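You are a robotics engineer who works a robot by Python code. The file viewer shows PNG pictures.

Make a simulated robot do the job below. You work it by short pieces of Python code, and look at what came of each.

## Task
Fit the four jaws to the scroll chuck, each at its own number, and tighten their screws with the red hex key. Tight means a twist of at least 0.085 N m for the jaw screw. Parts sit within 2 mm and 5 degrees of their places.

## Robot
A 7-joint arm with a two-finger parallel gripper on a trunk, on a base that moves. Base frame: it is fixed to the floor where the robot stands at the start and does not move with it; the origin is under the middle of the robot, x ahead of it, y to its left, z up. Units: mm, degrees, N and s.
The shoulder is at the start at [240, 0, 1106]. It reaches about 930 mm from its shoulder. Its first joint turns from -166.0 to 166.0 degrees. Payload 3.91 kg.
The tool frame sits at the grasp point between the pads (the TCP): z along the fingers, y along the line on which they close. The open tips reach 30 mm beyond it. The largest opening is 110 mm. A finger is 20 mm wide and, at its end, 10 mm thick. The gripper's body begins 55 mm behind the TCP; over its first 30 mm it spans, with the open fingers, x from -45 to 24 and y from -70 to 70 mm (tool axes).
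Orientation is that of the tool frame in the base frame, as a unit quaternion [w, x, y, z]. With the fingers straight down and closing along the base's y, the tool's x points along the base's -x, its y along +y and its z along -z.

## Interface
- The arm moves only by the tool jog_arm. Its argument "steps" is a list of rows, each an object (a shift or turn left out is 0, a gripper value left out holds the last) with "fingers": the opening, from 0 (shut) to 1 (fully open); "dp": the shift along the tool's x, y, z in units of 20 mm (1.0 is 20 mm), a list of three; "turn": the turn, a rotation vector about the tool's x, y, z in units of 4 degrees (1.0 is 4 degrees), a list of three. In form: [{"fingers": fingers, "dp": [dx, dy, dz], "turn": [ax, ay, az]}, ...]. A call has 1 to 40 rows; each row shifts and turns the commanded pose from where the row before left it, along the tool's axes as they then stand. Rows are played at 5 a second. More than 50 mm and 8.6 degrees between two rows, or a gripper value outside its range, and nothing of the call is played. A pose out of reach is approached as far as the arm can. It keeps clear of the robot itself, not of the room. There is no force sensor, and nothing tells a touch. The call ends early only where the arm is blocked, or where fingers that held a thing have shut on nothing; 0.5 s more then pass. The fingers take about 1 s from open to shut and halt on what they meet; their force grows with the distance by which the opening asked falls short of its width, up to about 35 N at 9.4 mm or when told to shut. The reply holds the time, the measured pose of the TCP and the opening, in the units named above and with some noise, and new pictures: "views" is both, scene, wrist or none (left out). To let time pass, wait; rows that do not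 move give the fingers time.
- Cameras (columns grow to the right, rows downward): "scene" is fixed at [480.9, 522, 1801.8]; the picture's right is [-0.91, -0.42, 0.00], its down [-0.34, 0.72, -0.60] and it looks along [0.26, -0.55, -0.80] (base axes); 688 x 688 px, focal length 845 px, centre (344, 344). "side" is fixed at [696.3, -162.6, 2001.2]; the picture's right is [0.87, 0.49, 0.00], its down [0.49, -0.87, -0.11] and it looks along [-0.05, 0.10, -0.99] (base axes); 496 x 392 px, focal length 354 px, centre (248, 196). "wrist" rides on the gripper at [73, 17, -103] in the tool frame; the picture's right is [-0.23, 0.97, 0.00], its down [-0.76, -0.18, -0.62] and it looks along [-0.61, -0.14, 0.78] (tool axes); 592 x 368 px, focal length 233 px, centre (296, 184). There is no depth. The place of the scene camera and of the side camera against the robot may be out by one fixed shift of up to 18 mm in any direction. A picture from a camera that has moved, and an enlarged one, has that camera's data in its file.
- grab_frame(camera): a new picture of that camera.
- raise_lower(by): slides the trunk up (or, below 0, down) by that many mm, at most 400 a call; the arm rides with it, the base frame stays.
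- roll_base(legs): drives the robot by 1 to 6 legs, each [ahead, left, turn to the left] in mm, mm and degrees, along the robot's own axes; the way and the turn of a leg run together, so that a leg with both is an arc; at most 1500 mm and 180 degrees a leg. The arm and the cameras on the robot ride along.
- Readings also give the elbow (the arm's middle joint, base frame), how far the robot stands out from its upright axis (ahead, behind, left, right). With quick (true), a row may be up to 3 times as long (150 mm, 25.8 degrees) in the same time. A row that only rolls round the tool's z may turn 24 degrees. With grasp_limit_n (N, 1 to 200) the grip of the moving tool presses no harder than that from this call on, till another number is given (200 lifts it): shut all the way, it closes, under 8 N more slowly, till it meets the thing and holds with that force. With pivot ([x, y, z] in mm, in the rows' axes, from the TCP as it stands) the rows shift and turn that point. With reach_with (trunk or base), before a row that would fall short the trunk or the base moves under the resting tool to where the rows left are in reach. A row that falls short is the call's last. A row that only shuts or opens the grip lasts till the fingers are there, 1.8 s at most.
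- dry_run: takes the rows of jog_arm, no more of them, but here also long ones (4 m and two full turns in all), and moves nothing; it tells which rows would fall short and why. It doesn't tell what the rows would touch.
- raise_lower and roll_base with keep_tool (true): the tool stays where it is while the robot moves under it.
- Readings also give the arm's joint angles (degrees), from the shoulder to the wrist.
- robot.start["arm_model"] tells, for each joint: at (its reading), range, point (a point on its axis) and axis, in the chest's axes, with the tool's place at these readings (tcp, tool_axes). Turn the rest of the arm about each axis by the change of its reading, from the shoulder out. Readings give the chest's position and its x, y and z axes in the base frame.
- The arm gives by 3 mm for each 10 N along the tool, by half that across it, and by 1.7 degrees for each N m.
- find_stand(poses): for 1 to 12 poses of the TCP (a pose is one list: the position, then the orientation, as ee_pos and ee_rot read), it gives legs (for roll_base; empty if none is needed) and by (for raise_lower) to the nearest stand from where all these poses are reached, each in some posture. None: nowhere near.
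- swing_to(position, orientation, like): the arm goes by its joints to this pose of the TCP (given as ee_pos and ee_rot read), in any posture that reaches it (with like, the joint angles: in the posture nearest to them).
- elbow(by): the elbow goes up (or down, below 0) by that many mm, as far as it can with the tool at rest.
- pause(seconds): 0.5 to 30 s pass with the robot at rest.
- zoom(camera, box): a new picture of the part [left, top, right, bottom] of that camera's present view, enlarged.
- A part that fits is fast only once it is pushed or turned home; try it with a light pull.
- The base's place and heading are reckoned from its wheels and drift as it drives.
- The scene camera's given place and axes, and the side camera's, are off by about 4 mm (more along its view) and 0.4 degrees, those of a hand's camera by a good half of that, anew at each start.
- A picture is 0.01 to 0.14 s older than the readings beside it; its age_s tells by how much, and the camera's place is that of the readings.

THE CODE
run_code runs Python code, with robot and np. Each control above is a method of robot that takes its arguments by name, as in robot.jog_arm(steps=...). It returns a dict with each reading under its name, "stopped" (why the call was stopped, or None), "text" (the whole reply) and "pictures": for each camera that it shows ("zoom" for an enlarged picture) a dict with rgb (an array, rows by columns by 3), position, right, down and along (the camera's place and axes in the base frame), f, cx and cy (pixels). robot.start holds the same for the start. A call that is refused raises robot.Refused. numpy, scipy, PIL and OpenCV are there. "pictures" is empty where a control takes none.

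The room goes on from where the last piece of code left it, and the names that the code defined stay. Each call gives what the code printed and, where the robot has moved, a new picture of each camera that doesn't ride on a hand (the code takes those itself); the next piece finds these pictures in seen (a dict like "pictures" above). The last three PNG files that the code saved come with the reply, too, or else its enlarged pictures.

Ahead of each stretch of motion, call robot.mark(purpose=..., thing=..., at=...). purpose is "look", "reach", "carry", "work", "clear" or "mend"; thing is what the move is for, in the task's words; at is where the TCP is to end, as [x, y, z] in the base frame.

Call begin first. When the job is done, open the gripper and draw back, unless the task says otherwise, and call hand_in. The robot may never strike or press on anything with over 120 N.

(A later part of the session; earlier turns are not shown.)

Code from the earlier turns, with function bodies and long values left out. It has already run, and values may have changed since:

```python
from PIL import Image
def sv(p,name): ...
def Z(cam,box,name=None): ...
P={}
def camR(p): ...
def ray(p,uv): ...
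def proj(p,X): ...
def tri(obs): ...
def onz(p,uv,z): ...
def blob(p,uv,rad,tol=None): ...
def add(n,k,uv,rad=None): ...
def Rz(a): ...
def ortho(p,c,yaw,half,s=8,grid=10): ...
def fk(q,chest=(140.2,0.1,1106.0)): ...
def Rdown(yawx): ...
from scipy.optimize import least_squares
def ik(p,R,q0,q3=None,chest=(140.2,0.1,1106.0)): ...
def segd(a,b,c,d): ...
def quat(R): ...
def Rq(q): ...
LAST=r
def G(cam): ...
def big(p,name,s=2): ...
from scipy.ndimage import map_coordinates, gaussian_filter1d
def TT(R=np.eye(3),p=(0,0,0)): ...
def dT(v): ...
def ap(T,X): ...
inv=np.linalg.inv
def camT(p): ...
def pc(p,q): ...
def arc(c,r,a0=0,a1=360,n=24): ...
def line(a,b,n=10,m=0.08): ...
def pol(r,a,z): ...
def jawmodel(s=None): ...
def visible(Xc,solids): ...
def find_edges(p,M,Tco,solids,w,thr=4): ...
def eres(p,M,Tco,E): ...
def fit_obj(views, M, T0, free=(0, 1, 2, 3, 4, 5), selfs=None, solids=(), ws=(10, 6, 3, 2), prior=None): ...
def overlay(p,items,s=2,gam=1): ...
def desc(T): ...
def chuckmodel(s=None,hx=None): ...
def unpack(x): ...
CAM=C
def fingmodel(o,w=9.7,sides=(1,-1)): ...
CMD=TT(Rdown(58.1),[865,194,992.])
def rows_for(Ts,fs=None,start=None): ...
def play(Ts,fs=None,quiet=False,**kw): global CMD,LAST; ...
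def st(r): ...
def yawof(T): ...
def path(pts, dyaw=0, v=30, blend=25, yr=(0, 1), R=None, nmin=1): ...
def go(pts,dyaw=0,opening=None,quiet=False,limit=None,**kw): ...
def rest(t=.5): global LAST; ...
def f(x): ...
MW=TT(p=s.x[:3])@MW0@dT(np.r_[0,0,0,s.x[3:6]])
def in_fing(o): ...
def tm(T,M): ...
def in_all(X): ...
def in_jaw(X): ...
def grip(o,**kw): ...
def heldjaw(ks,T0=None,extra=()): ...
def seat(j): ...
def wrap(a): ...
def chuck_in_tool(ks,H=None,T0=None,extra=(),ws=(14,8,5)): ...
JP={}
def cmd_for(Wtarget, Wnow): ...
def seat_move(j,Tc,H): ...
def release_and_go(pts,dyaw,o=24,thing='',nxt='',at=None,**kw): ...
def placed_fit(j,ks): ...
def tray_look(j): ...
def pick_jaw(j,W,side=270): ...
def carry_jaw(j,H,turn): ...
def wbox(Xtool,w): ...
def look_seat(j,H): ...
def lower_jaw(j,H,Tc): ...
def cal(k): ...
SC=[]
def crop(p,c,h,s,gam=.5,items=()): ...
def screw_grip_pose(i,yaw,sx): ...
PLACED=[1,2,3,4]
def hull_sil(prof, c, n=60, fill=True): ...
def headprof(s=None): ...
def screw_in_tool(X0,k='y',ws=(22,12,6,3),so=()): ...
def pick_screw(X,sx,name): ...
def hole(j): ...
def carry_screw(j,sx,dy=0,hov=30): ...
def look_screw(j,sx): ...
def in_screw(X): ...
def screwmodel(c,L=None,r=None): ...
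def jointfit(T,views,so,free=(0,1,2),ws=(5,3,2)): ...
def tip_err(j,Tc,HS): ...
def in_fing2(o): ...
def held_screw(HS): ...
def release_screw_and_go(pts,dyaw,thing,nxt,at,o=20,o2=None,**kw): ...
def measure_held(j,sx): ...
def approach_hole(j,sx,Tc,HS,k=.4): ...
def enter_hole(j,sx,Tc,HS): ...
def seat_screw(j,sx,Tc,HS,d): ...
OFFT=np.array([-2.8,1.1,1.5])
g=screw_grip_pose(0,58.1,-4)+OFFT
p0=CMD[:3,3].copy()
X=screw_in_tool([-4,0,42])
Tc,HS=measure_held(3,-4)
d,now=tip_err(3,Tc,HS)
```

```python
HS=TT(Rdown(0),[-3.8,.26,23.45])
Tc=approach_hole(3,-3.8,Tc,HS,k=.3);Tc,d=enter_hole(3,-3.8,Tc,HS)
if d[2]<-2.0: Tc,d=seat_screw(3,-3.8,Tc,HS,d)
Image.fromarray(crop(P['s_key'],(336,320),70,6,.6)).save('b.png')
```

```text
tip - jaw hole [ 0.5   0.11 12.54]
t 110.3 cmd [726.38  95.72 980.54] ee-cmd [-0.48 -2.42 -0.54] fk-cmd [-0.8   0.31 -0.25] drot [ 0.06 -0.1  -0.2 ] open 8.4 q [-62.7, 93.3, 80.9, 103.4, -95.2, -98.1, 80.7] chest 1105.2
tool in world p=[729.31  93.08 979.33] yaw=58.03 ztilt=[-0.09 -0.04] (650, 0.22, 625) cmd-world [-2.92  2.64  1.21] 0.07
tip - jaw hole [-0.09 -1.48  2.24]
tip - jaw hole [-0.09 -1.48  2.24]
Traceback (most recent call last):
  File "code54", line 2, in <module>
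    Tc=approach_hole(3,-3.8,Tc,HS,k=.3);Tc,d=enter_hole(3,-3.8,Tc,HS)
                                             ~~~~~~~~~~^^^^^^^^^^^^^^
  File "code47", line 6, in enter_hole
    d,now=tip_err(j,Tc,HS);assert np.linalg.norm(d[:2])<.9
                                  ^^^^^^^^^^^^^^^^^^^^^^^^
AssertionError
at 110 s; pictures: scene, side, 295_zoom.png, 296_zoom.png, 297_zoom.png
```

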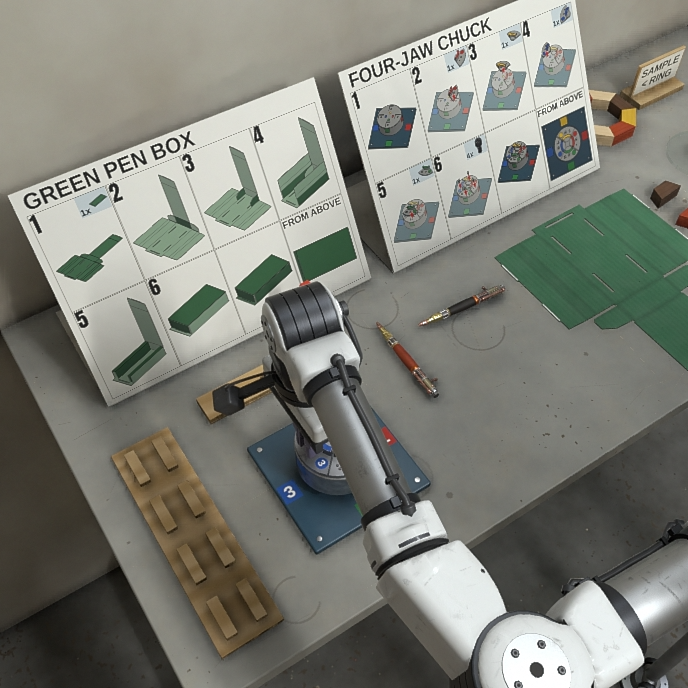

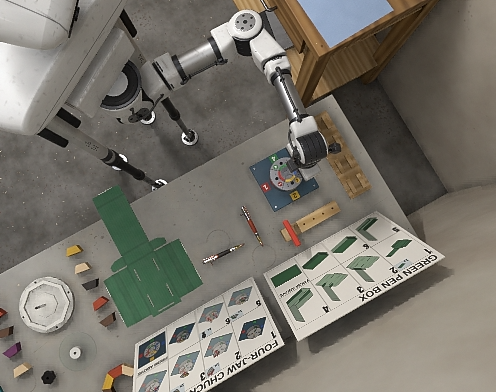

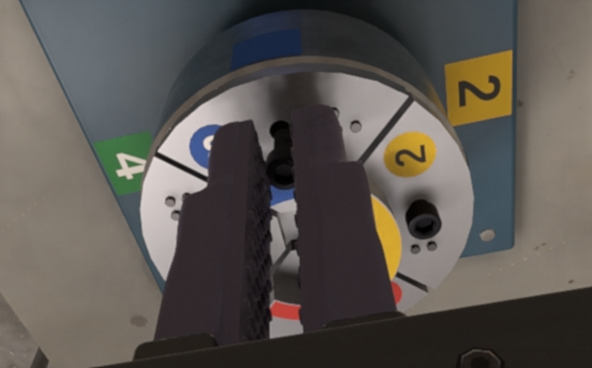

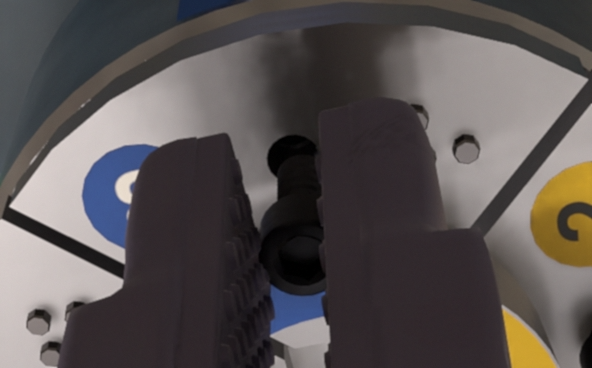

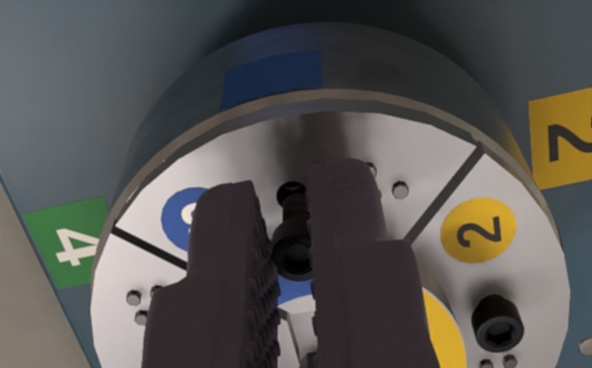

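```python
go([CMD[:3,3]+[.05,1.05,-.3]],v=1);Tc,M=look_screw(3,-3.8);d,now=tip_err(3,Tc,HS)
Tc,d=enter_hole(3,-3.8,Tc,HS)
if d[2]<-2.0: Tc,d=seat_screw(3,-3.8,Tc,HS,d)
Image.fromarray(crop(P['s_key'],(336,320),70,6,.6)).save('b.png')
```

```text
t 111.1 cmd [726.43  96.77 980.24] ee-cmd [ 0.37 -0.77 -1.34] fk-cmd [-0.9  -0.09 -1.15] drot [ 0.06 -0.1  -0.2 ] open 8.4 q [-63.0, 93.8, 81.5, 103.4, -95.6, -97.5, 81.1] chest 1105.4
tool in world p=[729.16  95.34 978.6 ] yaw=58.03 ztilt=[-0.1   0.01] (617, 0.2, 589) cmd-world [-2.73  1.43  1.63] 0.07
tip - jaw hole [-0.24  0.81  1.51]
tip - jaw hole [-0.24  0.81  1.51]
t 112.5 cmd [726.65  96.04 976.12] ee-cmd [ 1.05  0.76 -1.02] fk-cmd [-0.01  0.09 -1.21] drot [ 0.06 -0.1  -0.2 ] open 8.4 q [-62.9, 93.4, 81.8, 103.4, -95.1, -97.2, 81.0] chest 1105.4
tool in world p=[730.04  94.67 974.48] yaw=58.01 ztilt=[-0.12 -0.12] (568, 0.23, 541) cmd-world [-3.39  1.37  1.64] 0.09
screw in tool [-3.79  0.17 23.45] (15, 0.11, 14)
tip - jaw hole [ 0.63  0.04 -2.6 ]
t 113.6 cmd [726.27  96.21 968.13] ee-cmd [ 1.23 -0.71  1.67] fk-cmd [-0.2   0.11  0.97] drot [-0.04 -0.16 -0.2 ] open 8.4 q [-63.0, 92.8, 82.2, 103.6, -94.5, -96.9, 80.9] chest 1105.6
tool in world p=[729.4   94.76 969.28] yaw=58.04 ztilt=[-0.12 -0.22] (504, 0.24, 478) cmd-world [-3.13  1.45 -1.16] 0.06
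screw in tool [-2.99  0.23 23.45] (24, 0.51, 17)
tip - jaw hole [-0.02  0.06 -7.79]
at 114 s; pictures: scene, side, a.png, b.png
```

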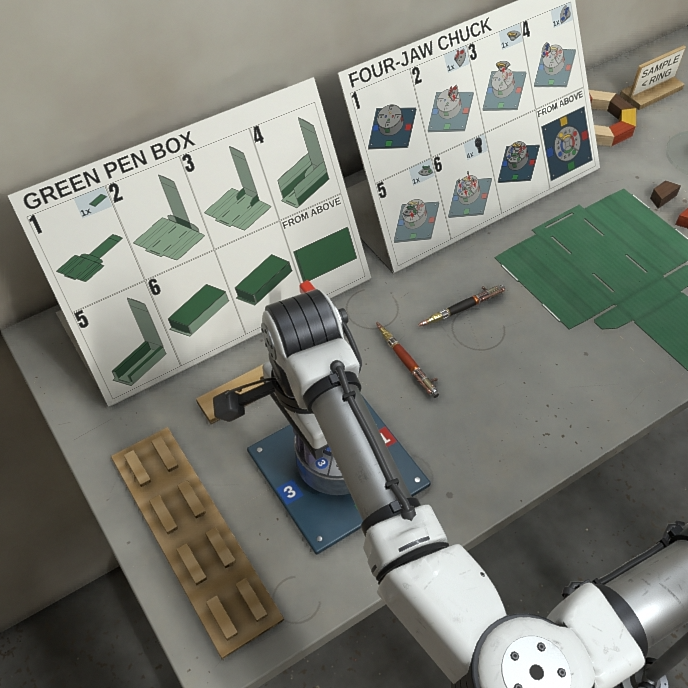

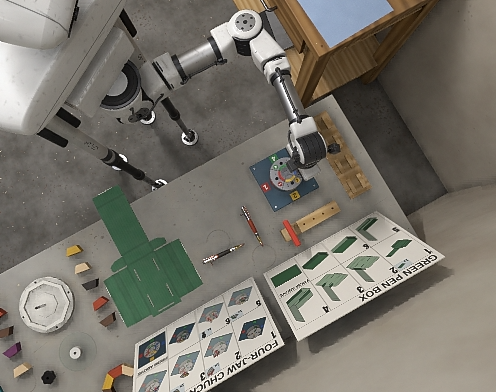

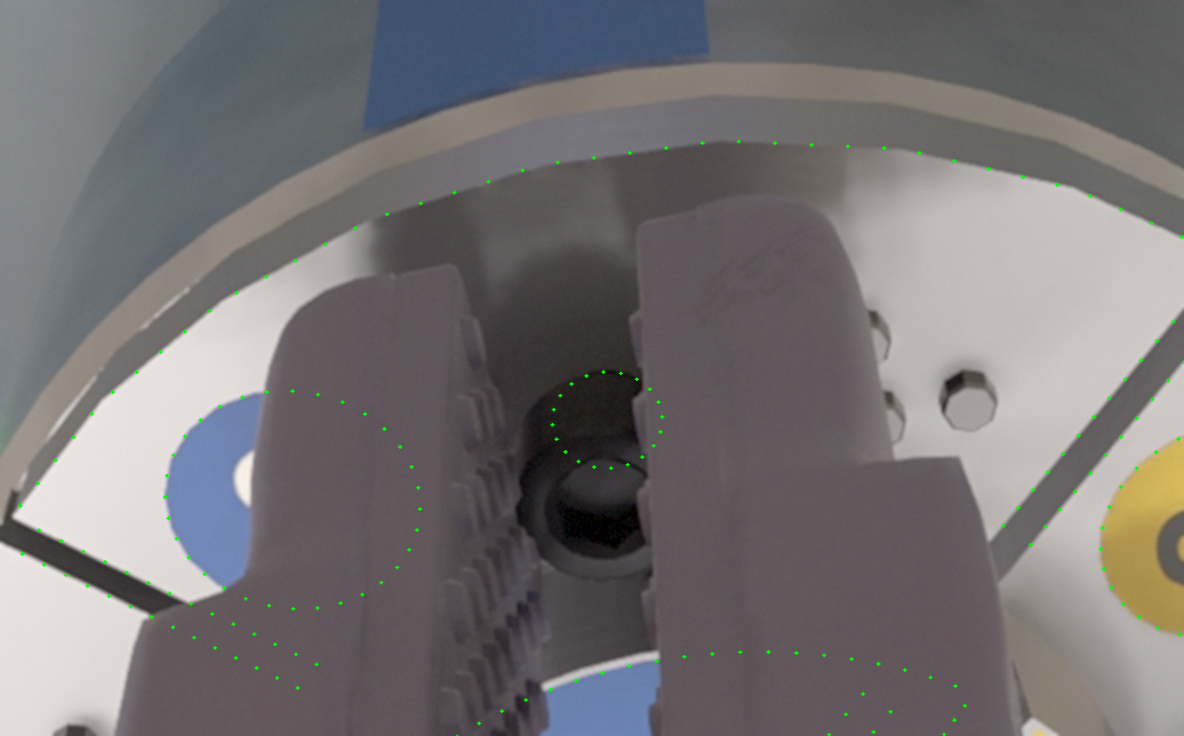

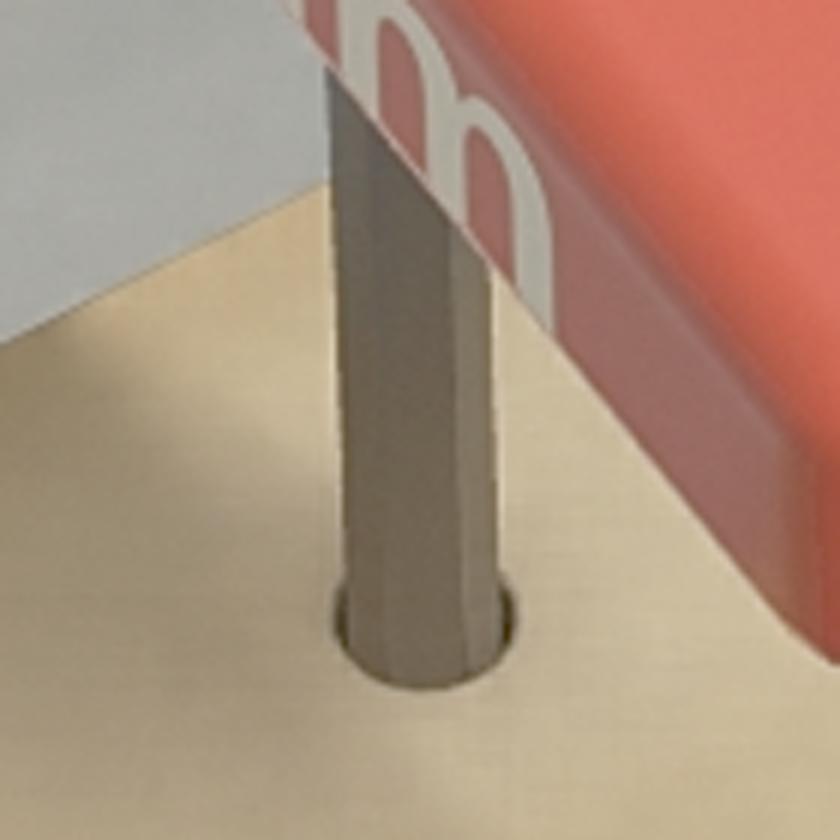

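```python
from scipy.spatial import ConvexHull
def cloud_sil(Pn,c,n=80):
    m=Pn.mean(0);v=m-c;v/=np.linalg.norm(v);e1=np.cross(v,[.3,.5,.01]);e1/=np.linalg.norm(e1);e2=np.cross(v,e1)
    D=Pn-c;uv=np.c_[D@e1,D@e2]/(D@v)[:,None]
    ix=ConvexHull(uv).vertices;ix=np.roll(ix,-np.argmax(uv[ix,0]));ix=np.r_[ix,ix[0]];s=np.r_[0,np.cumsum(np.linalg.norm(np.diff(uv[ix],axis=0),axis=1))]
    t=(np.arange(n)+.5)/n*s[-1];g=lambda t:np.stack([np.interp(t%s[-1],s,Pn[ix,k]) for k in range(3)],1)
    X=g(t);Tn=g(t+s[-1]/600)-g(t-s[-1]/600);Tn/=np.linalg.norm(Tn,axis=1)[:,None]
    return np.c_[X,Tn,np.zeros(n)]
oc=np.array([[np.cos(a)*np.cos(b),np.sin(a)*np.cos(b),np.sin(b)] for a in np.linspace(0,np.pi/2,8) for b in np.linspace(0,np.pi/2,8)])
SG=np.array([[i,j,k] for i in(1,-1) for j in(1,-1) for k in(1,-1)])
def rbox(h,r): return np.vstack([(np.array(h)-r+r*oc)*g for g in SG])
KH=np.array([44.,8.,8.]);KR=3.
hole_top=onz(cal('s_key'),(336.8,353.5),908.5);print(hole_top)
KT=TT(Rz(147.2),[806.5,-93,961.5])
def shaft_cloud(z0,z1,af=5.): return np.array([pol(af/np.sqrt(3),a,z) for a in range(0,360,60) for z in(z0,z1)])
views=[(P['s_key'],CAM['s']),(P['d_key'],CAM['d'])]
for w in (10,6,4,3,2):
    Ms=[cloud_sil(rbox(KH,KR),(inv(KT)@C)[:3,3],120) for p,C in views];Es=[find_edges(p,M,inv(C)@KT,[],w) for (p,C),M in zip(views,Ms)]
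    def f(x):
        r=[]
        for (p,C),M,E in zip(views,Ms,Es):
            core=np.clip(M[:,:3],-(KH-KR),KH-KR);M2=M.copy();M2[:,:3]=core/(KH-KR)*(x[6:9]-x[9])+(M[:,:3]-core)/KR*x[9];r.append(eres(p,M2,inv(C)@KT@dT(x[:6]),E))
        return np.r_[np.concatenate(r),x[3]*20]
    s=least_squares(f,np.r_[np.zeros(6),KH,KR],loss='soft_l1',f_scale=.5);KT=KT@dT(s.x[:6]);KH=s.x[6:9];KR=s.x[9]
print(desc(KT),KH,KR,np.median(np.abs(s.fun)))
print(ap(KT,[0,0,-53]))
Ms=[cloud_sil(rbox(KH,KR),(inv(KT)@C)[:3,3],120) for p,C in views]
Image.fromarray(overlay(P['s_key'],[ap(inv(CAM['s'])@KT,Ms[0][:,:3]),ap(inv(CAM['s'])@KT,cloud_sil(shaft_cloud(-10,-53),(inv(KT)@CAM['s'])[:3,3])[:,:3])],3)[100:1200,500:1500]).save('a.png')
for n,uv in (('fl',(217,333)),('nl',(309,449)),('nr',(457,374))): print(n,onz(cal('s_key'),uv,908.5))
print(onz(cal('s_key'),(313,567),862.),onz(cal('s_key'),(313,567),863.5))
```

```text
[806.58 -92.83 908.5 ]
p=[806.6  -92.83 961.8 ] yaw=148.13 ztilt=[-0.1   0.05] [42.21  7.81  9.04] 3.856629132202928 0.1386326748445521
[806.7  -92.87 908.8 ]
fl [833.68 -86.54 908.5 ]
nl [800.41 -66.15 908.5 ]
nr [779.56 -99.12 908.5 ]
[800.9  -66.57 862.  ] [800.4  -65.64 863.5 ]
at 114 s; pictures: a.png
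```

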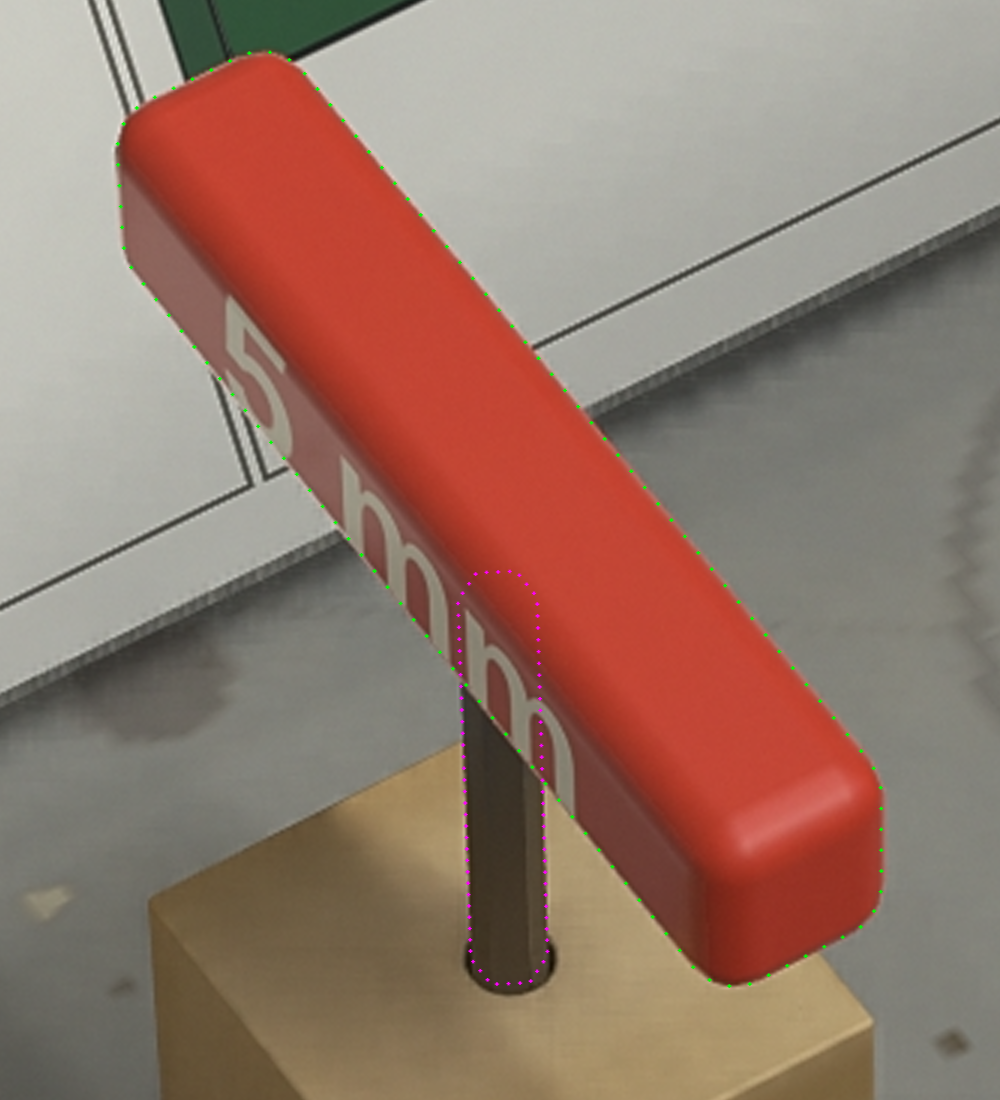

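```python
OFFT=np.array([-3.0,1.4,1.5]);ZC=-8.
g=KT[:3,3]+[0,0,ZC]+OFFT;p0=CMD[:3,3].copy()
pts=[np.r_[p0[:2],1030],np.r_[g[:2],1045],g+[0,0,5]];dy=wrap(148.1-yawof(CMD))
print([(T[:3,3].round(),round(yawof(T))) for T in path(pts,dy,v=30,blend=32,yr=(.1,.78))])
release_screw_and_go(pts,dy,'jaw screw 3','red hex key',g,o2=36,v=30,blend=32,yr=(.1,.78))
P['ka']=Z('wrist',[170,60,430,222]);P['kb']=Z('wrist',[220,60,340,135]);P['kw']=G('wrist')
big(P['ka'],'a.png');P['s6']=Z('scene',[280,380,395,495],'b.png');P['d6']=Z('side',[246,141,328,207]);big(P['kw'],'c.png')
```

```text
[(array([726.,  96., 976.]), 58), (array([726.,  96., 986.]), 58), (array([726.,  96., 998.]), 58), (array([ 727.,   95., 1011.]), 62), (array([ 730.,   87., 1024.]), 69), (array([ 736.,   73., 1031.]), 76), (array([ 743.,   56., 1033.]), 83), (array([ 750.,   39., 1035.]), 91), (array([ 757.,   21., 1036.]), 99), (array([ 765.,    2., 1038.]), 107), (array([ 773.,  -16., 1039.]), 115), (array([ 780.,  -35., 1040.]), 123), (array([ 788.,  -53., 1042.]), 131), (array([ 795.,  -71., 1042.]), 139), (array([ 801.,  -85., 1035.]), 146), (array([ 803.,  -91., 1019.]), 148), (array([ 804.,  -91., 1004.]), 148), (array([804., -91., 990.]), 148), (array([804., -91., 978.]), 148), (array([804., -91., 968.]), 148), (array([804., -91., 960.]), 148)]
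t 119.5 cmd [803.6  -91.43 960.3 ] ee-cmd [-0.7  -0.97 -1.4 ] fk-cmd [-0.17 -0.28 -1.42] drot [ 0.14  0.08 -0.26] open 36.4 q [-34.1, 99.1, 91.1, 86.1, -99.1, -89.6, -19.7] chest 1104.9
at 119 s; pictures: scene, side, a.png, b.png, c.png
```

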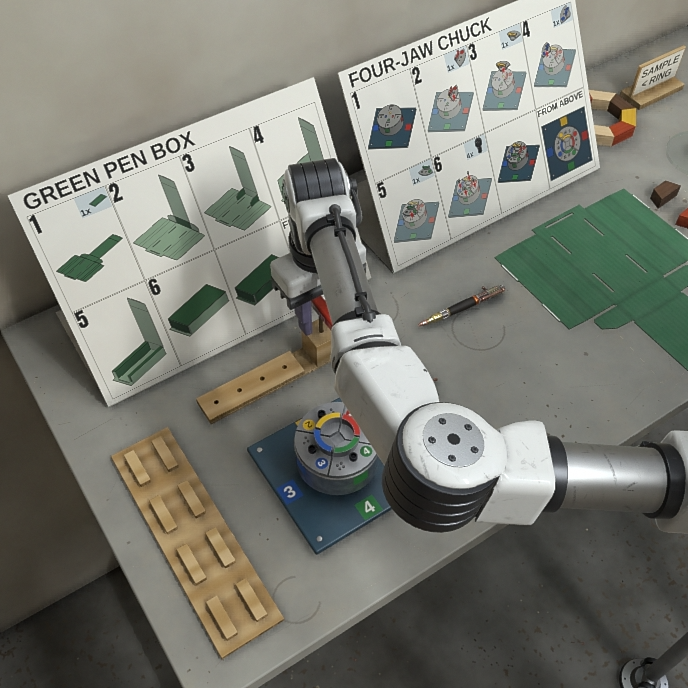

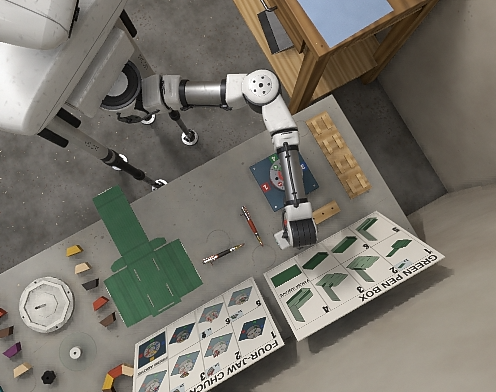

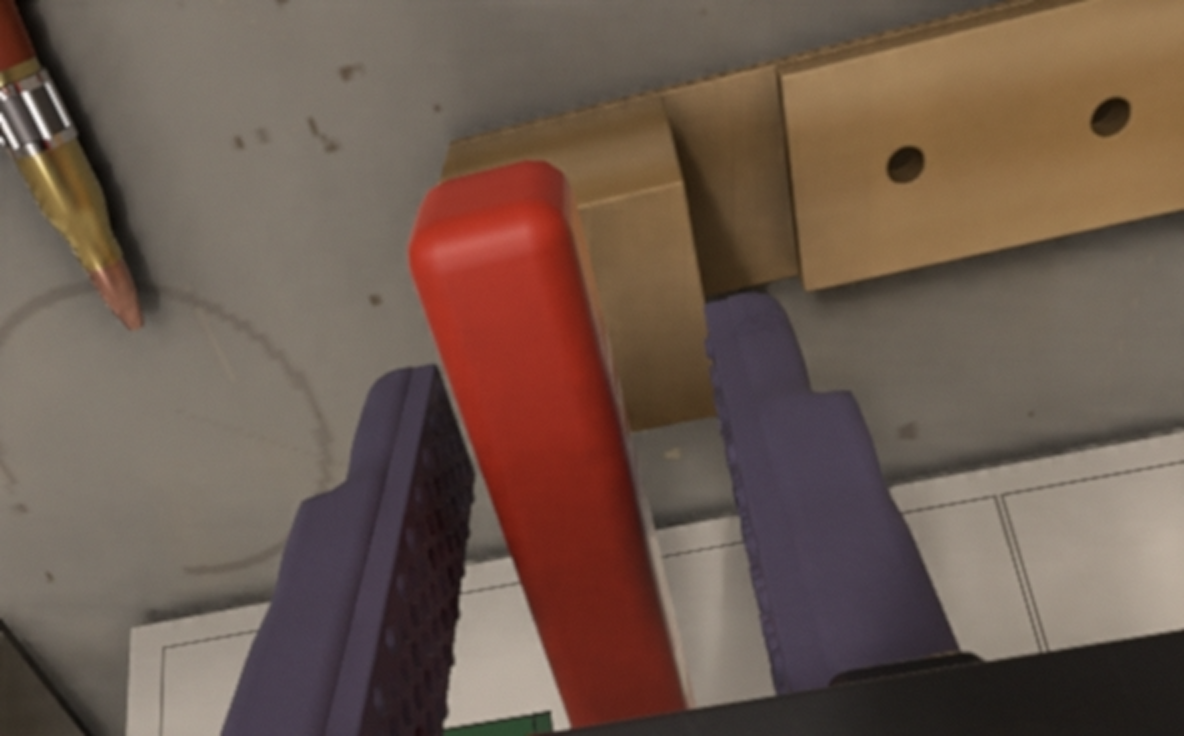

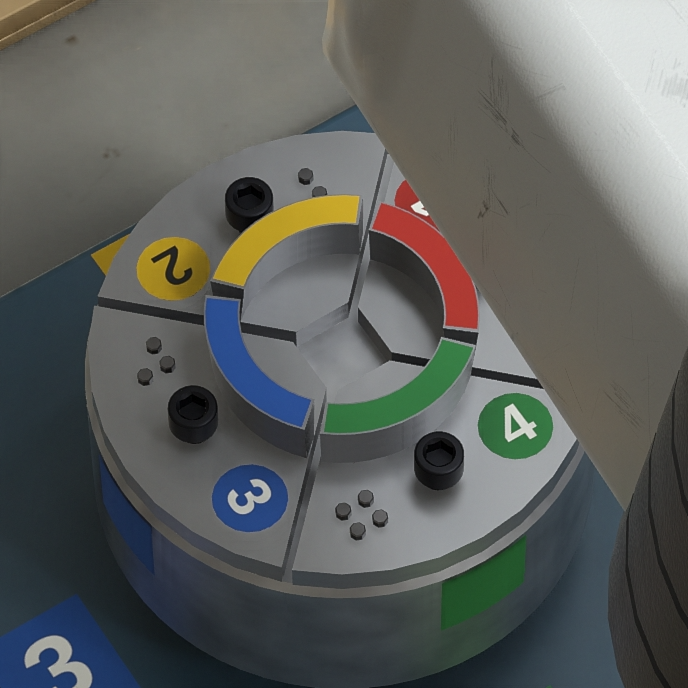

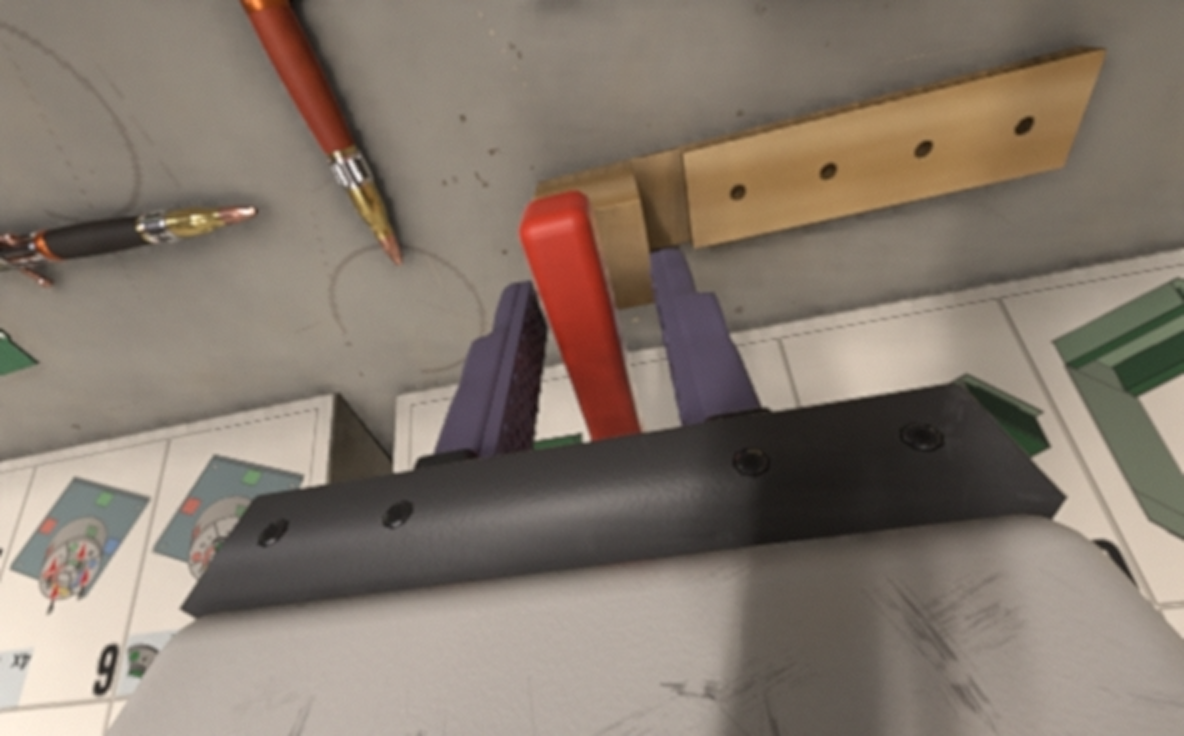

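```python
def in_key(X):
    q=np.abs(X)-(KH-KR);return np.linalg.norm(np.maximum(q,0),axis=-1)<KR+.4
def key_in_tool(T0,ks=('ka','kb'),free=(0,1,2,5),ws=(14,8,4,2),extra=()):
    views=[(P[k],MW) for k in ks];M=cloud_sil(rbox(KH,KR),(inv(T0)@MW)[:3,3],200)
    T,e=fit_obj(views,M,T0,free,None,[(in_fing(LAST['opening']),np.eye(4))],ws=ws);print('key in tool',desc(T),e);return T,M
K0=inv(TT(p=-OFFT)@CMD)@KT
KTt,Mk=key_in_tool(K0)
P['kc']=Z('wrist',[300,15,560,177])
RK=TT(Rz(148.13),[806.6,-92.85,869.3])
def rackmodel(v):
    L=[arc([0,-(v[0]+35*i),0],v[1],n=20) for i in range(4)]+[line([g*v[2],-v[3],0],[g*v[2],-v[4],0],30) for g in(1,-1)]+[line([-v[2],-y,0],[v[2],-y,0],12) for y in v[3:5]]
    b=v[5];L+=[line([g*b,-b,v[6]],[g*b,b,v[6]],12) for g in(1,-1)]+[line([-b,g*b,v[6]],[b,g*b,v[6]],12) for g in(1,-1)]
    M=np.vstack(L);return np.c_[M,np.zeros(len(M))]
print(ap(inv(RK),np.array(SC)))
RV=np.array([59.8,3.15,19.6,42.3,185,19.6,39.2]);W=KT@inv(KTt);print(desc(W),CMD[:3,3]-W[:3,3])
Image.fromarray(np.vstack([overlay(P[k],[ap(inv(MW)@KTt,Mk[:,:3]),ap(inv(W@MW)@RK,rackmodel(RV)[:,:3])])[:560] for k in('ka','kc')])).save('a.png')
def screw_T(j,h,a=58.1): return TT(Rz(a),ap(seat(j),[34.95,0,h]))
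def hexm(z=-.4,af=5.2): 
    M=np.vstack([line(pol(af/np.sqrt(3),a,z),pol(af/np.sqrt(3),a+60,z),4,0) for a in range(0,360,60)]);return np.c_[M,np.zeros(len(M))]
def screw_height(j,views,h0=10,free=(2,),so=(),ws=(5,3,2)):
    T=screw_T(j,h0);s2=[(in_jaw,JP[i]) for i in PLACED]+list(so)
    T,e=fit_obj(views,hull_sil(headprof(),(inv(T)@views[0][1])[:3,3]),T,free,None,s2,ws=ws);return ap(inv(seat(j)),T[:3,3]),e
ims=[]
for j in(2,3,4):
    h,e=screw_height(j,[(P['s6'],CAM['s'])]);print(j,h,e,screw_height(j,[(P['s6'],CAM['s'])],10,(0,1)))
    T=inv(CAM['s'])@screw_T(j,h[2]);ims.append(crop(P['s6'],pc(P['s6'],T[:3,3]),32,7,.4,[ap(T,hexm()[:,:3])]))
Image.fromarray(np.hstack(ims)).save('b.png')
```

```text
key in tool p=[-1.99 -1.73  2.55] yaw=359.81 ztilt=[ 0.11 -0.01] (165, 0.19, 155)
[[  -0.13  -59.92   13.1 ]
 [  -0.18  -94.76   12.87]
 [  -0.2  -129.68   12.87]
 [  -0.16 -164.59   12.7 ]
 [ -19.93 -185.05    1.  ]
 [  19.47 -185.23   -0.27]]
p=[805.84 -90.31 964.35] yaw=147.94 ztilt=[0. 0.] [-2.23 -1.12 -4.05]
2 [34.95  0.   10.05] (45, 0.1, 45) (array([34.98, -0.01, 10.  ]), (46, 0.08, 46))
3 [34.95  0.   10.07] (61, 0.22, 58) (array([34.92, -0.02, 10.  ]), (62, 0.23, 59))
4 [34.95  0.   10.09] (61, 0.27, 61) (array([34.91,  0.02, 10.  ]), (62, 0.27, 62))
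at 119 s; pictures: a.png, b.png
```

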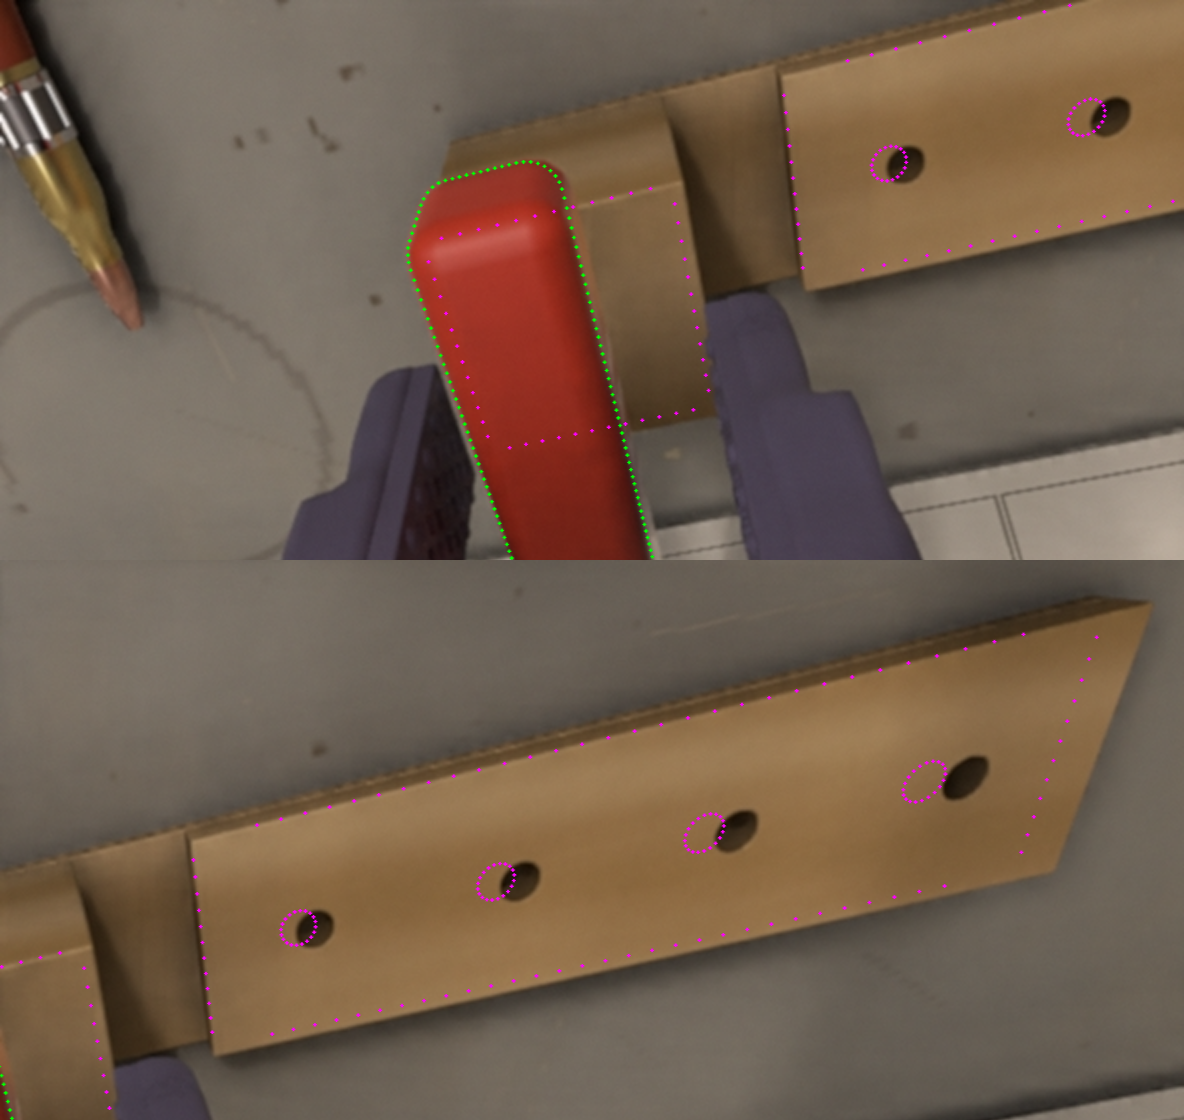

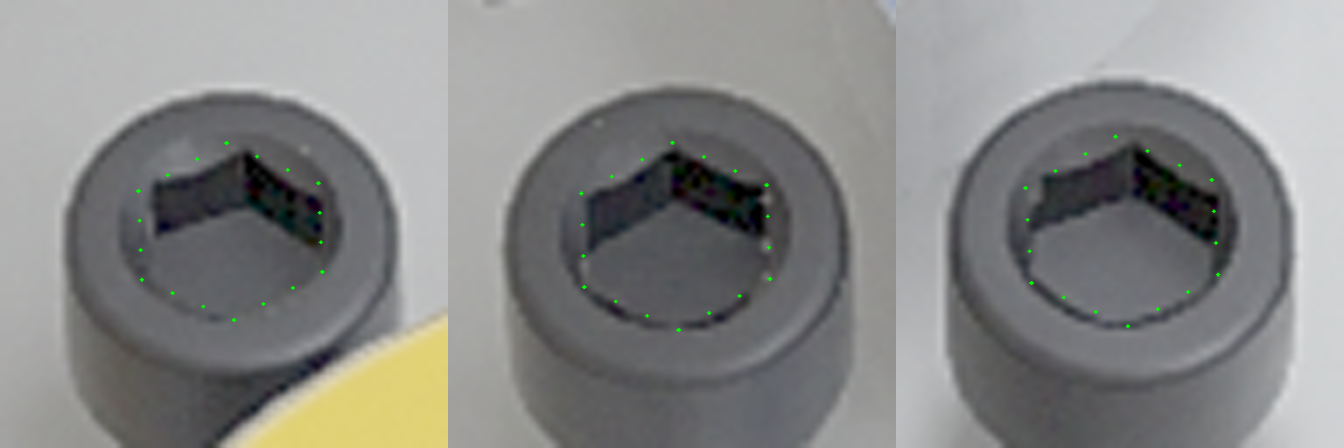

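```python
RM=rackmodel(RV);T0=inv(TT(p=-OFFT-[0,0,1.2])@CMD)@RK
so=[(in_fing(LAST['opening']),np.eye(4)),(in_key,T0@inv(RK)@KT)]
Tr,e=fit_obj([(P[k],MW) for k in('ka','kc')],RM[:80],T0,(0,1,2,5),None,so,ws=(8,5,3,2));W=RK@inv(Tr);print(desc(W),e,CMD[:3,3]-W[:3,3])
P['sr']=Z('scene',[192,330,307,445])
def in_blk(X): return (np.abs(X[...,0])<19.3)&(np.abs(X[...,1])<19.3)&(X[...,2]<38.5)
for w in(5,3,2):
    vs=[('ka',W@MW),('kc',W@MW),('sr',CAM['s']),('d8',CAM['d']),('s_key',CAM['s'])];RM=rackmodel(RV)
    Es=[find_edges(P[k],RM,inv(C)@RK,[(in_key,inv(C)@KT),(in_blk,inv(C)@RK)]+([(in_fing(36),inv(C)@W)] if k[0]=='k' else []),w) for k,C in vs]
    Es[4]=tuple(a[Es[4][0]>=80] for a in Es[4])
    def f(x):
        W2=W@dT(x[:6]);R2=RK@dT(np.r_[x[6:9],0,0,0]);M2=rackmodel(x[9:])
        return np.concatenate([eres(P[k],M2,inv(W2@MW if k[0]=='k' else C)@R2,E) for (k,C),E in zip(vs,Es)]+[x[3:5]*2])
    s=least_squares(f,np.r_[np.zeros(9),RV],loss='cauchy',f_scale=.6);W=W@dT(s.x[:6]);RK=RK@dT(np.r_[s.x[6:9],0,0,0]);RV=s.x[9:]
RM=rackmodel(RV);print(desc(W),CMD[:3,3]-W[:3,3],desc(RK),RV,np.median(np.abs(s.fun)))
KTt=inv(W)@KT;print('key in tool',desc(KTt),'tip',ap(KTt,[0,0,-99]))
Mk=cloud_sil(rbox(KH,KR),(inv(KTt)@MW)[:3,3],200)
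Image.fromarray(np.vstack([overlay(P[k],[ap(inv(MW)@KTt,Mk[:,:3]),ap(inv(W@MW)@RK,RM[:,:3])])[:560] for k in('ka','kc')])).save('a.png')
```

```text
p=[806.5  -92.4  957.58] yaw=147.95 ztilt=[0. 0.] (124, 0.28, 124) [-2.9   0.97  2.72]
p=[806.98 -92.91 957.67] yaw=148.06 ztilt=[0.04 0.3 ] [-3.38  1.49  2.63] p=[806.64 -92.88 870.44] yaw=148.13 ztilt=[0. 0.] [ 59.82   3.29  19.88  40.05 184.57  19.87  37.88] 0.13766982310086365
key in tool p=[ 0.38 -0.11 -4.13] yaw=359.93 ztilt=[0.23 0.26] tip [-0.03 -0.57 94.86]
at 119 s; pictures: a.png
```

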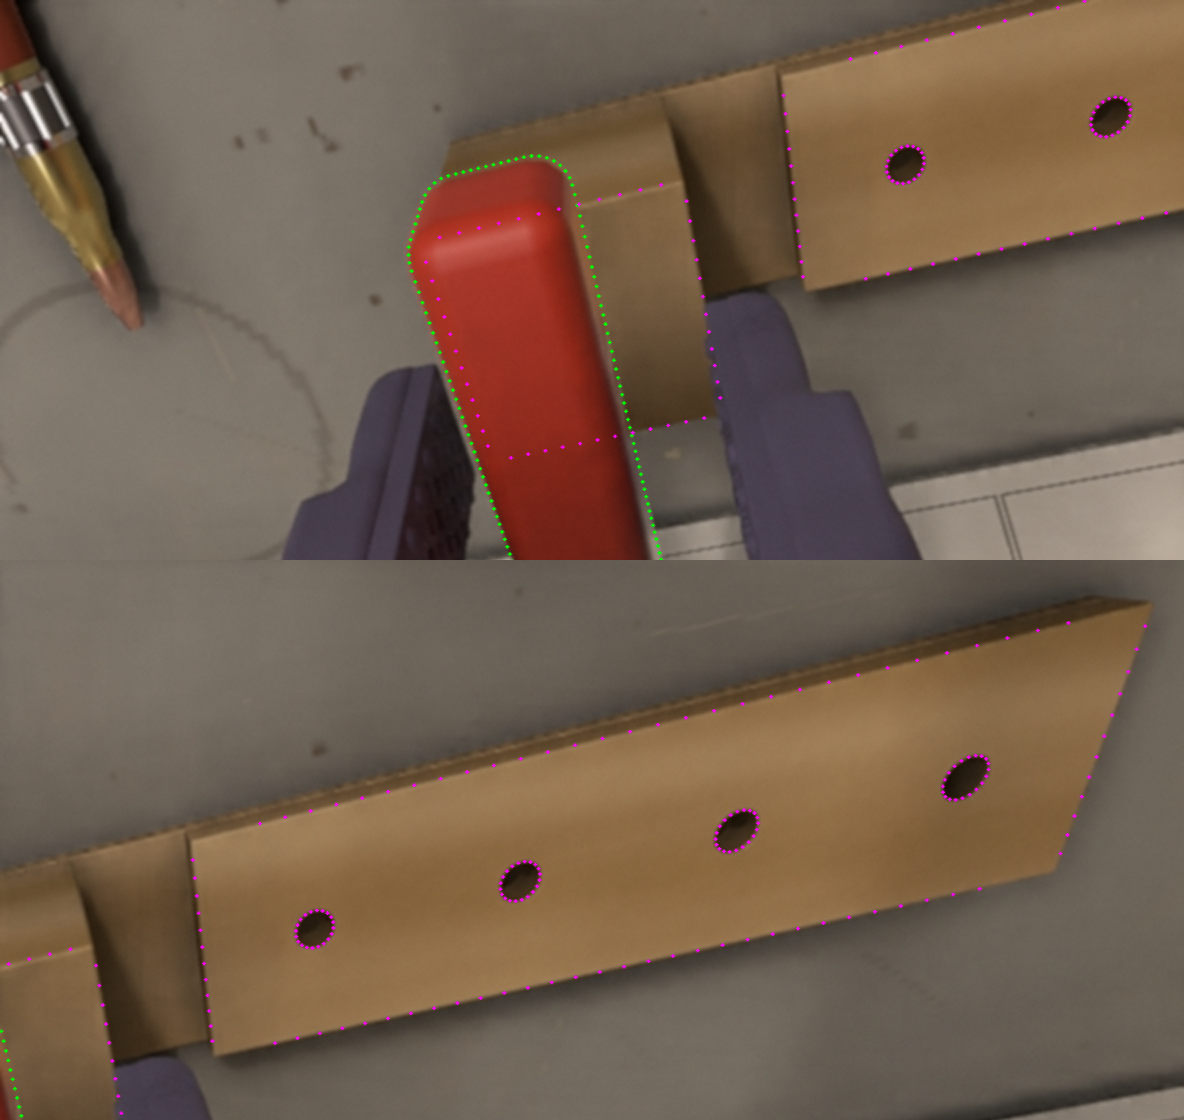

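```python
g=CMD[:3,3]+[0,0,-4.3]
robot.mark(purpose='reach',thing='red hex key',at=list(g))
Ts=path([g],v=3);play(Ts+[Ts[-1]],[None]*len(Ts)+[0]);print(LAST['text'])
KEYCMD=CMD.copy()
def rack_loc(HK):
    P['ka']=Z('wrist',[170,60,430,222]);c=ap(inv(TT(p=-OFFT)@CMD)@RK,[0,-100,0]);P['kc']=Z('wrist',wbox(c,260));P['kb']=Z('wrist',[220,70,360,157])
    T0=inv(TT(p=-OFFT-[0,0,.8])@CMD)@RK;so=[(in_fing(LAST['opening']),np.eye(4)),(in_key,HK)];V=[(P[k],MW) for k in('ka','kb','kc')]
    Tr,e=fit_obj(V,RM[:80],T0,(0,1,2,5),in_blk,so,ws=(8,5,3));Tr,e=fit_obj(V,RM,Tr,range(6),in_blk,so,ws=(3,2));W=RK@inv(Tr);print('tool in world',desc(W),e,'cmd-world',CMD[:3,3]-W[:3,3]);return W
HK=TT(Rdown(0),[0,0,-8]);W=rack_loc(HK);WKEY=W.copy();HK=inv(W)@KT;print(desc(HK),ap(HK,[0,0,-99]))
P['ka0']=P['ka'];P['kb0']=P['kb']
Image.fromarray(overlay(P['kb'],[ap(inv(MW)@HK,Mk[:,:3]),ap(inv(W@MW)@RK,RM[:,:3])])).save('a.png')
for j in(1,2,3,4):
    p=ap(seat(j),[34.95,0,10+91])+OFFT
    for q3 in(80,88):
        q,e=ik(p,Rdown(148.1),[-60,105,85,110,-105,-88,-15],q3);print(j,q,'yaw range',148.1+q[6]-172,148.1+q[6]+172)
```

```text
t 120.9 cmd [803.6  -91.43 956.  ] ee-cmd [-0.1   0.03 -1.9 ] fk-cmd [-0.46 -0.42 -1.48] drot [ 0.14  0.08 -0.26] open 14.8 q [-34.1, 98.7, 91.3, 86.2, -98.8, -89.4, -19.8] chest 1104.9
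time: 120.9
ee_pos: [803.5, -91.4, 954.1]
ee_rot: [-0.001, 0.277, 0.961, 0.001]
opening: 14.8
joint angles: [-34.1, 98.7, 91.3, 86.2, -98.8, -89.4, -19.8]
elbow: [554.7, 169.3, 1159.0]
joints allow a turn about the tool's z of: [190.0, -160.0]
trunk travel left (down, up): [-621.0, 62.0]
robot x, y, heading: [-0.8, -3.4, -0.1]
stands out: [855.0, 340.0, 340.0, 340.0]
chest position: [139.5, -0.5, 1104.9]
chest axes: [[1.0, 0.0, 0.0], [0.0, 1.0, 0.0], [0.0, 0.0, 1.0]]
tool in world p=[806.95 -92.83 953.08] yaw=148.08 ztilt=[0.13 0.33] (286, 0.13, 286) cmd-world [-3.34  1.4   2.92]
p=[ 0.3  -0.13 -8.72] yaw=359.95 ztilt=[0.18 0.34] [-0.01 -0.71 90.28]
1 [ -61.98  105.6    80.    110.41 -108.12  -93.61  -18.48] yaw range -42.38335738095711 301.61664261904286
1 [ -63.34  117.72   88.    110.41 -116.79  -82.34  -13.83] yaw range -37.73352931547251 306.26647068452746
2 [ -56.75  102.06   80.    100.25 -103.77  -97.46  -13.56] yaw range -37.457849278503204 306.5421507214968
2 [ -57.83  111.93   88.    100.24 -111.94  -88.02  -10.52] yaw range -34.41656390090316 309.58343609909684
3 [ -63.    102.32   80.    101.21 -104.14  -97.18   -8.28] yaw range -32.178712010316985 311.821287989683
3 [ -64.1   112.37   88.    101.2  -112.34  -87.58   -5.12] yaw range -29.017067784251765 314.98293221574824
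4 [ -68.92  106.06   80.    111.39 -108.6   -93.12  -12.49] yaw range -36.39061887349587 307.6093811265041
4 [ -70.32  118.43   88.    111.39 -117.35  -81.66   -7.64] yaw range -31.536093725832444 312.4639062741676
at 121 s; pictures: scene, side, a.png
```

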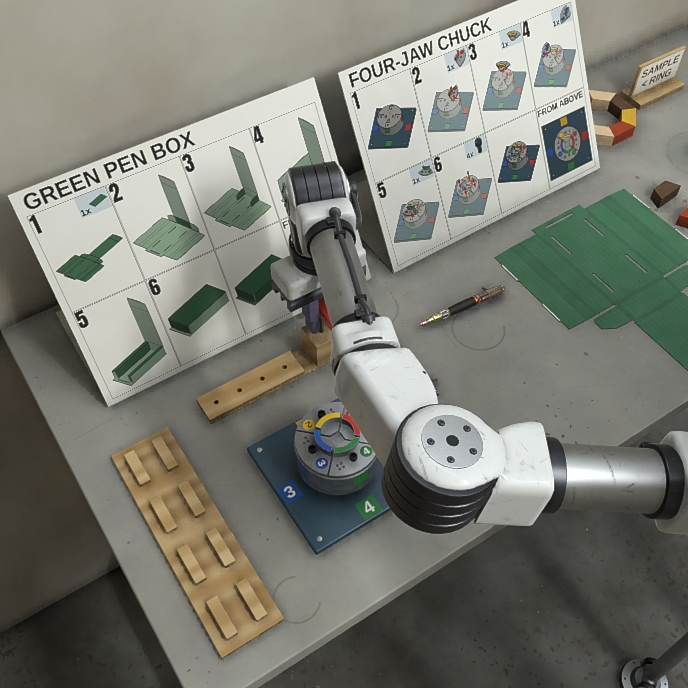

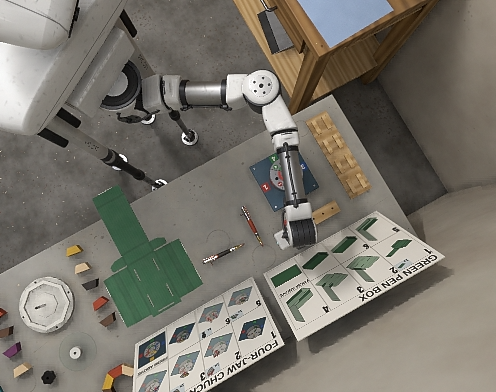

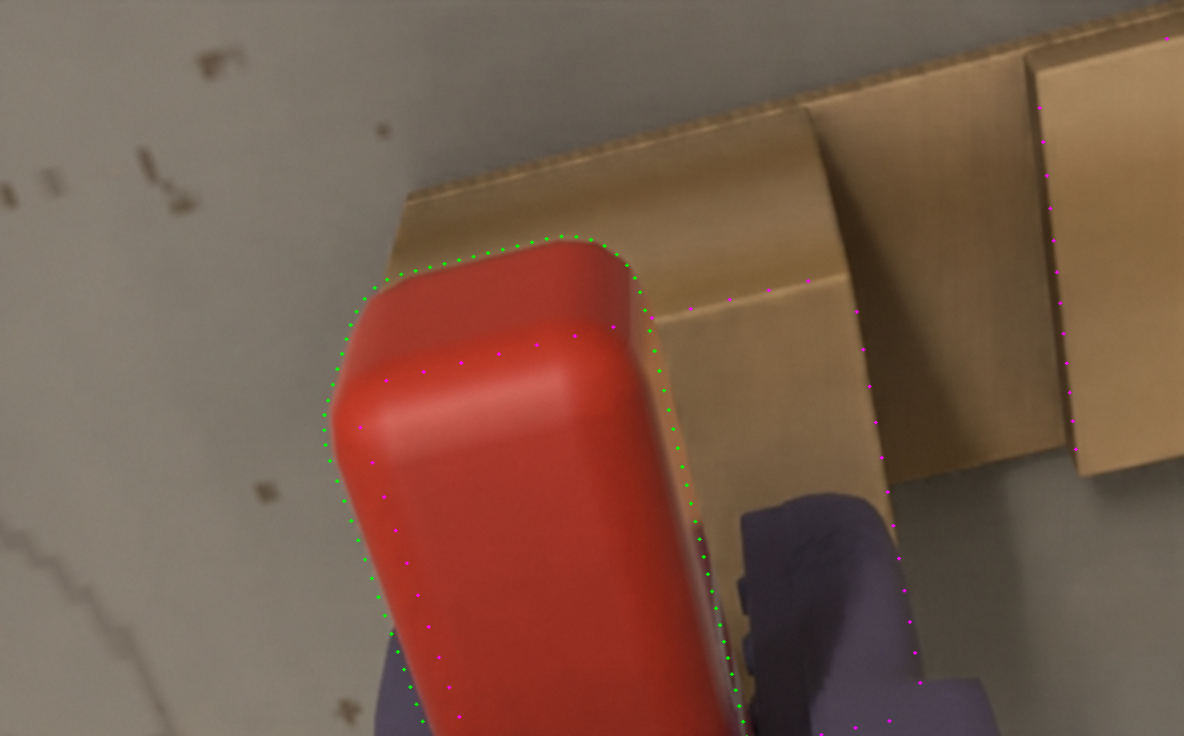

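```python
def hexview(k,j,h,C=None,half=6,s=30,gam=.45):
    p=dict(P[k]);C=CAM[k[0]] if C is None else C;p['position']=C[:3,3];p['right'],p['down'],p['along']=C[:3,:3].T
    return ortho(p,ap(seat(j),[34.95,0,h]),0,half,s,0)
def hexangle(k,j,h,C=None,af=5.2,dep=3.9,top=.7):
    C=CAM[k[0]] if C is None else C;p=P[k];g=p['rgb'].astype(float).mean(2);sc=[];A=np.arange(0,60,.5)
    for a in A:
        T=screw_T(j,h,a);c=(inv(T)@C)[:3,3];tot=0
        for f in range(30,390,60):
            n=np.array(pol(1,f,0));t=np.array(pol(1,f+90,0));vis=-(n@c)/np.linalg.norm(c)
            if vis<.02: continue
            X=n*af/2+t*np.linspace(-1.3,1.3,9)[:,None]
            def val(Y): 
                u=pc(p,ap(inv(C)@T,Y))-.5;return map_coordinates(g,[u[:,1],u[:,0]],order=1)
            w=min(1,vis*5)
            tot+=w*((val(X+[0,0,-dep]-n*.25)-val(X+[0,0,-dep]+n*.2)).sum()+(val(X+[0,0,-top]+n*.25)-val(X+[0,0,-top]-n*.2)).sum())
        sc.append(tot)
    sc=gaussian_filter1d(np.array(sc),3,mode='wrap');return A[sc.argmax()],round(sc.max()),round(sc.min())
for dep in(3.4,3.9,4.4): print(dep,[hexangle('s6',j,10.05,dep=dep) for j in(2,3,4)])
print([hexangle('d6',j,10.05) for j in(1,2,4)])
Image.fromarray((255*(np.hstack([hexview('d6',1,9.5)]+[hexview('s6',j,9.5) for j in(2,3,4)])/255.)**.45).astype(np.uint8)).save('a.png')
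```

```text
3.4 [(np.float64(46.5), 528, 307), (np.float64(58.0), 519, 278), (np.float64(47.0), 649, 402)]
3.9 [(np.float64(46.5), 641, 353), (np.float64(59.0), 555, 302), (np.float64(45.5), 677, 428)]
4.4 [(np.float64(46.0), 428, 289), (np.float64(57.0), 379, 277), (np.float64(43.5), 436, 331)]
[(np.float64(59.5), 292, 147), (np.float64(27.5), 43, 11), (np.float64(22.5), 6, -12)]
at 121 s; pictures: a.png
```

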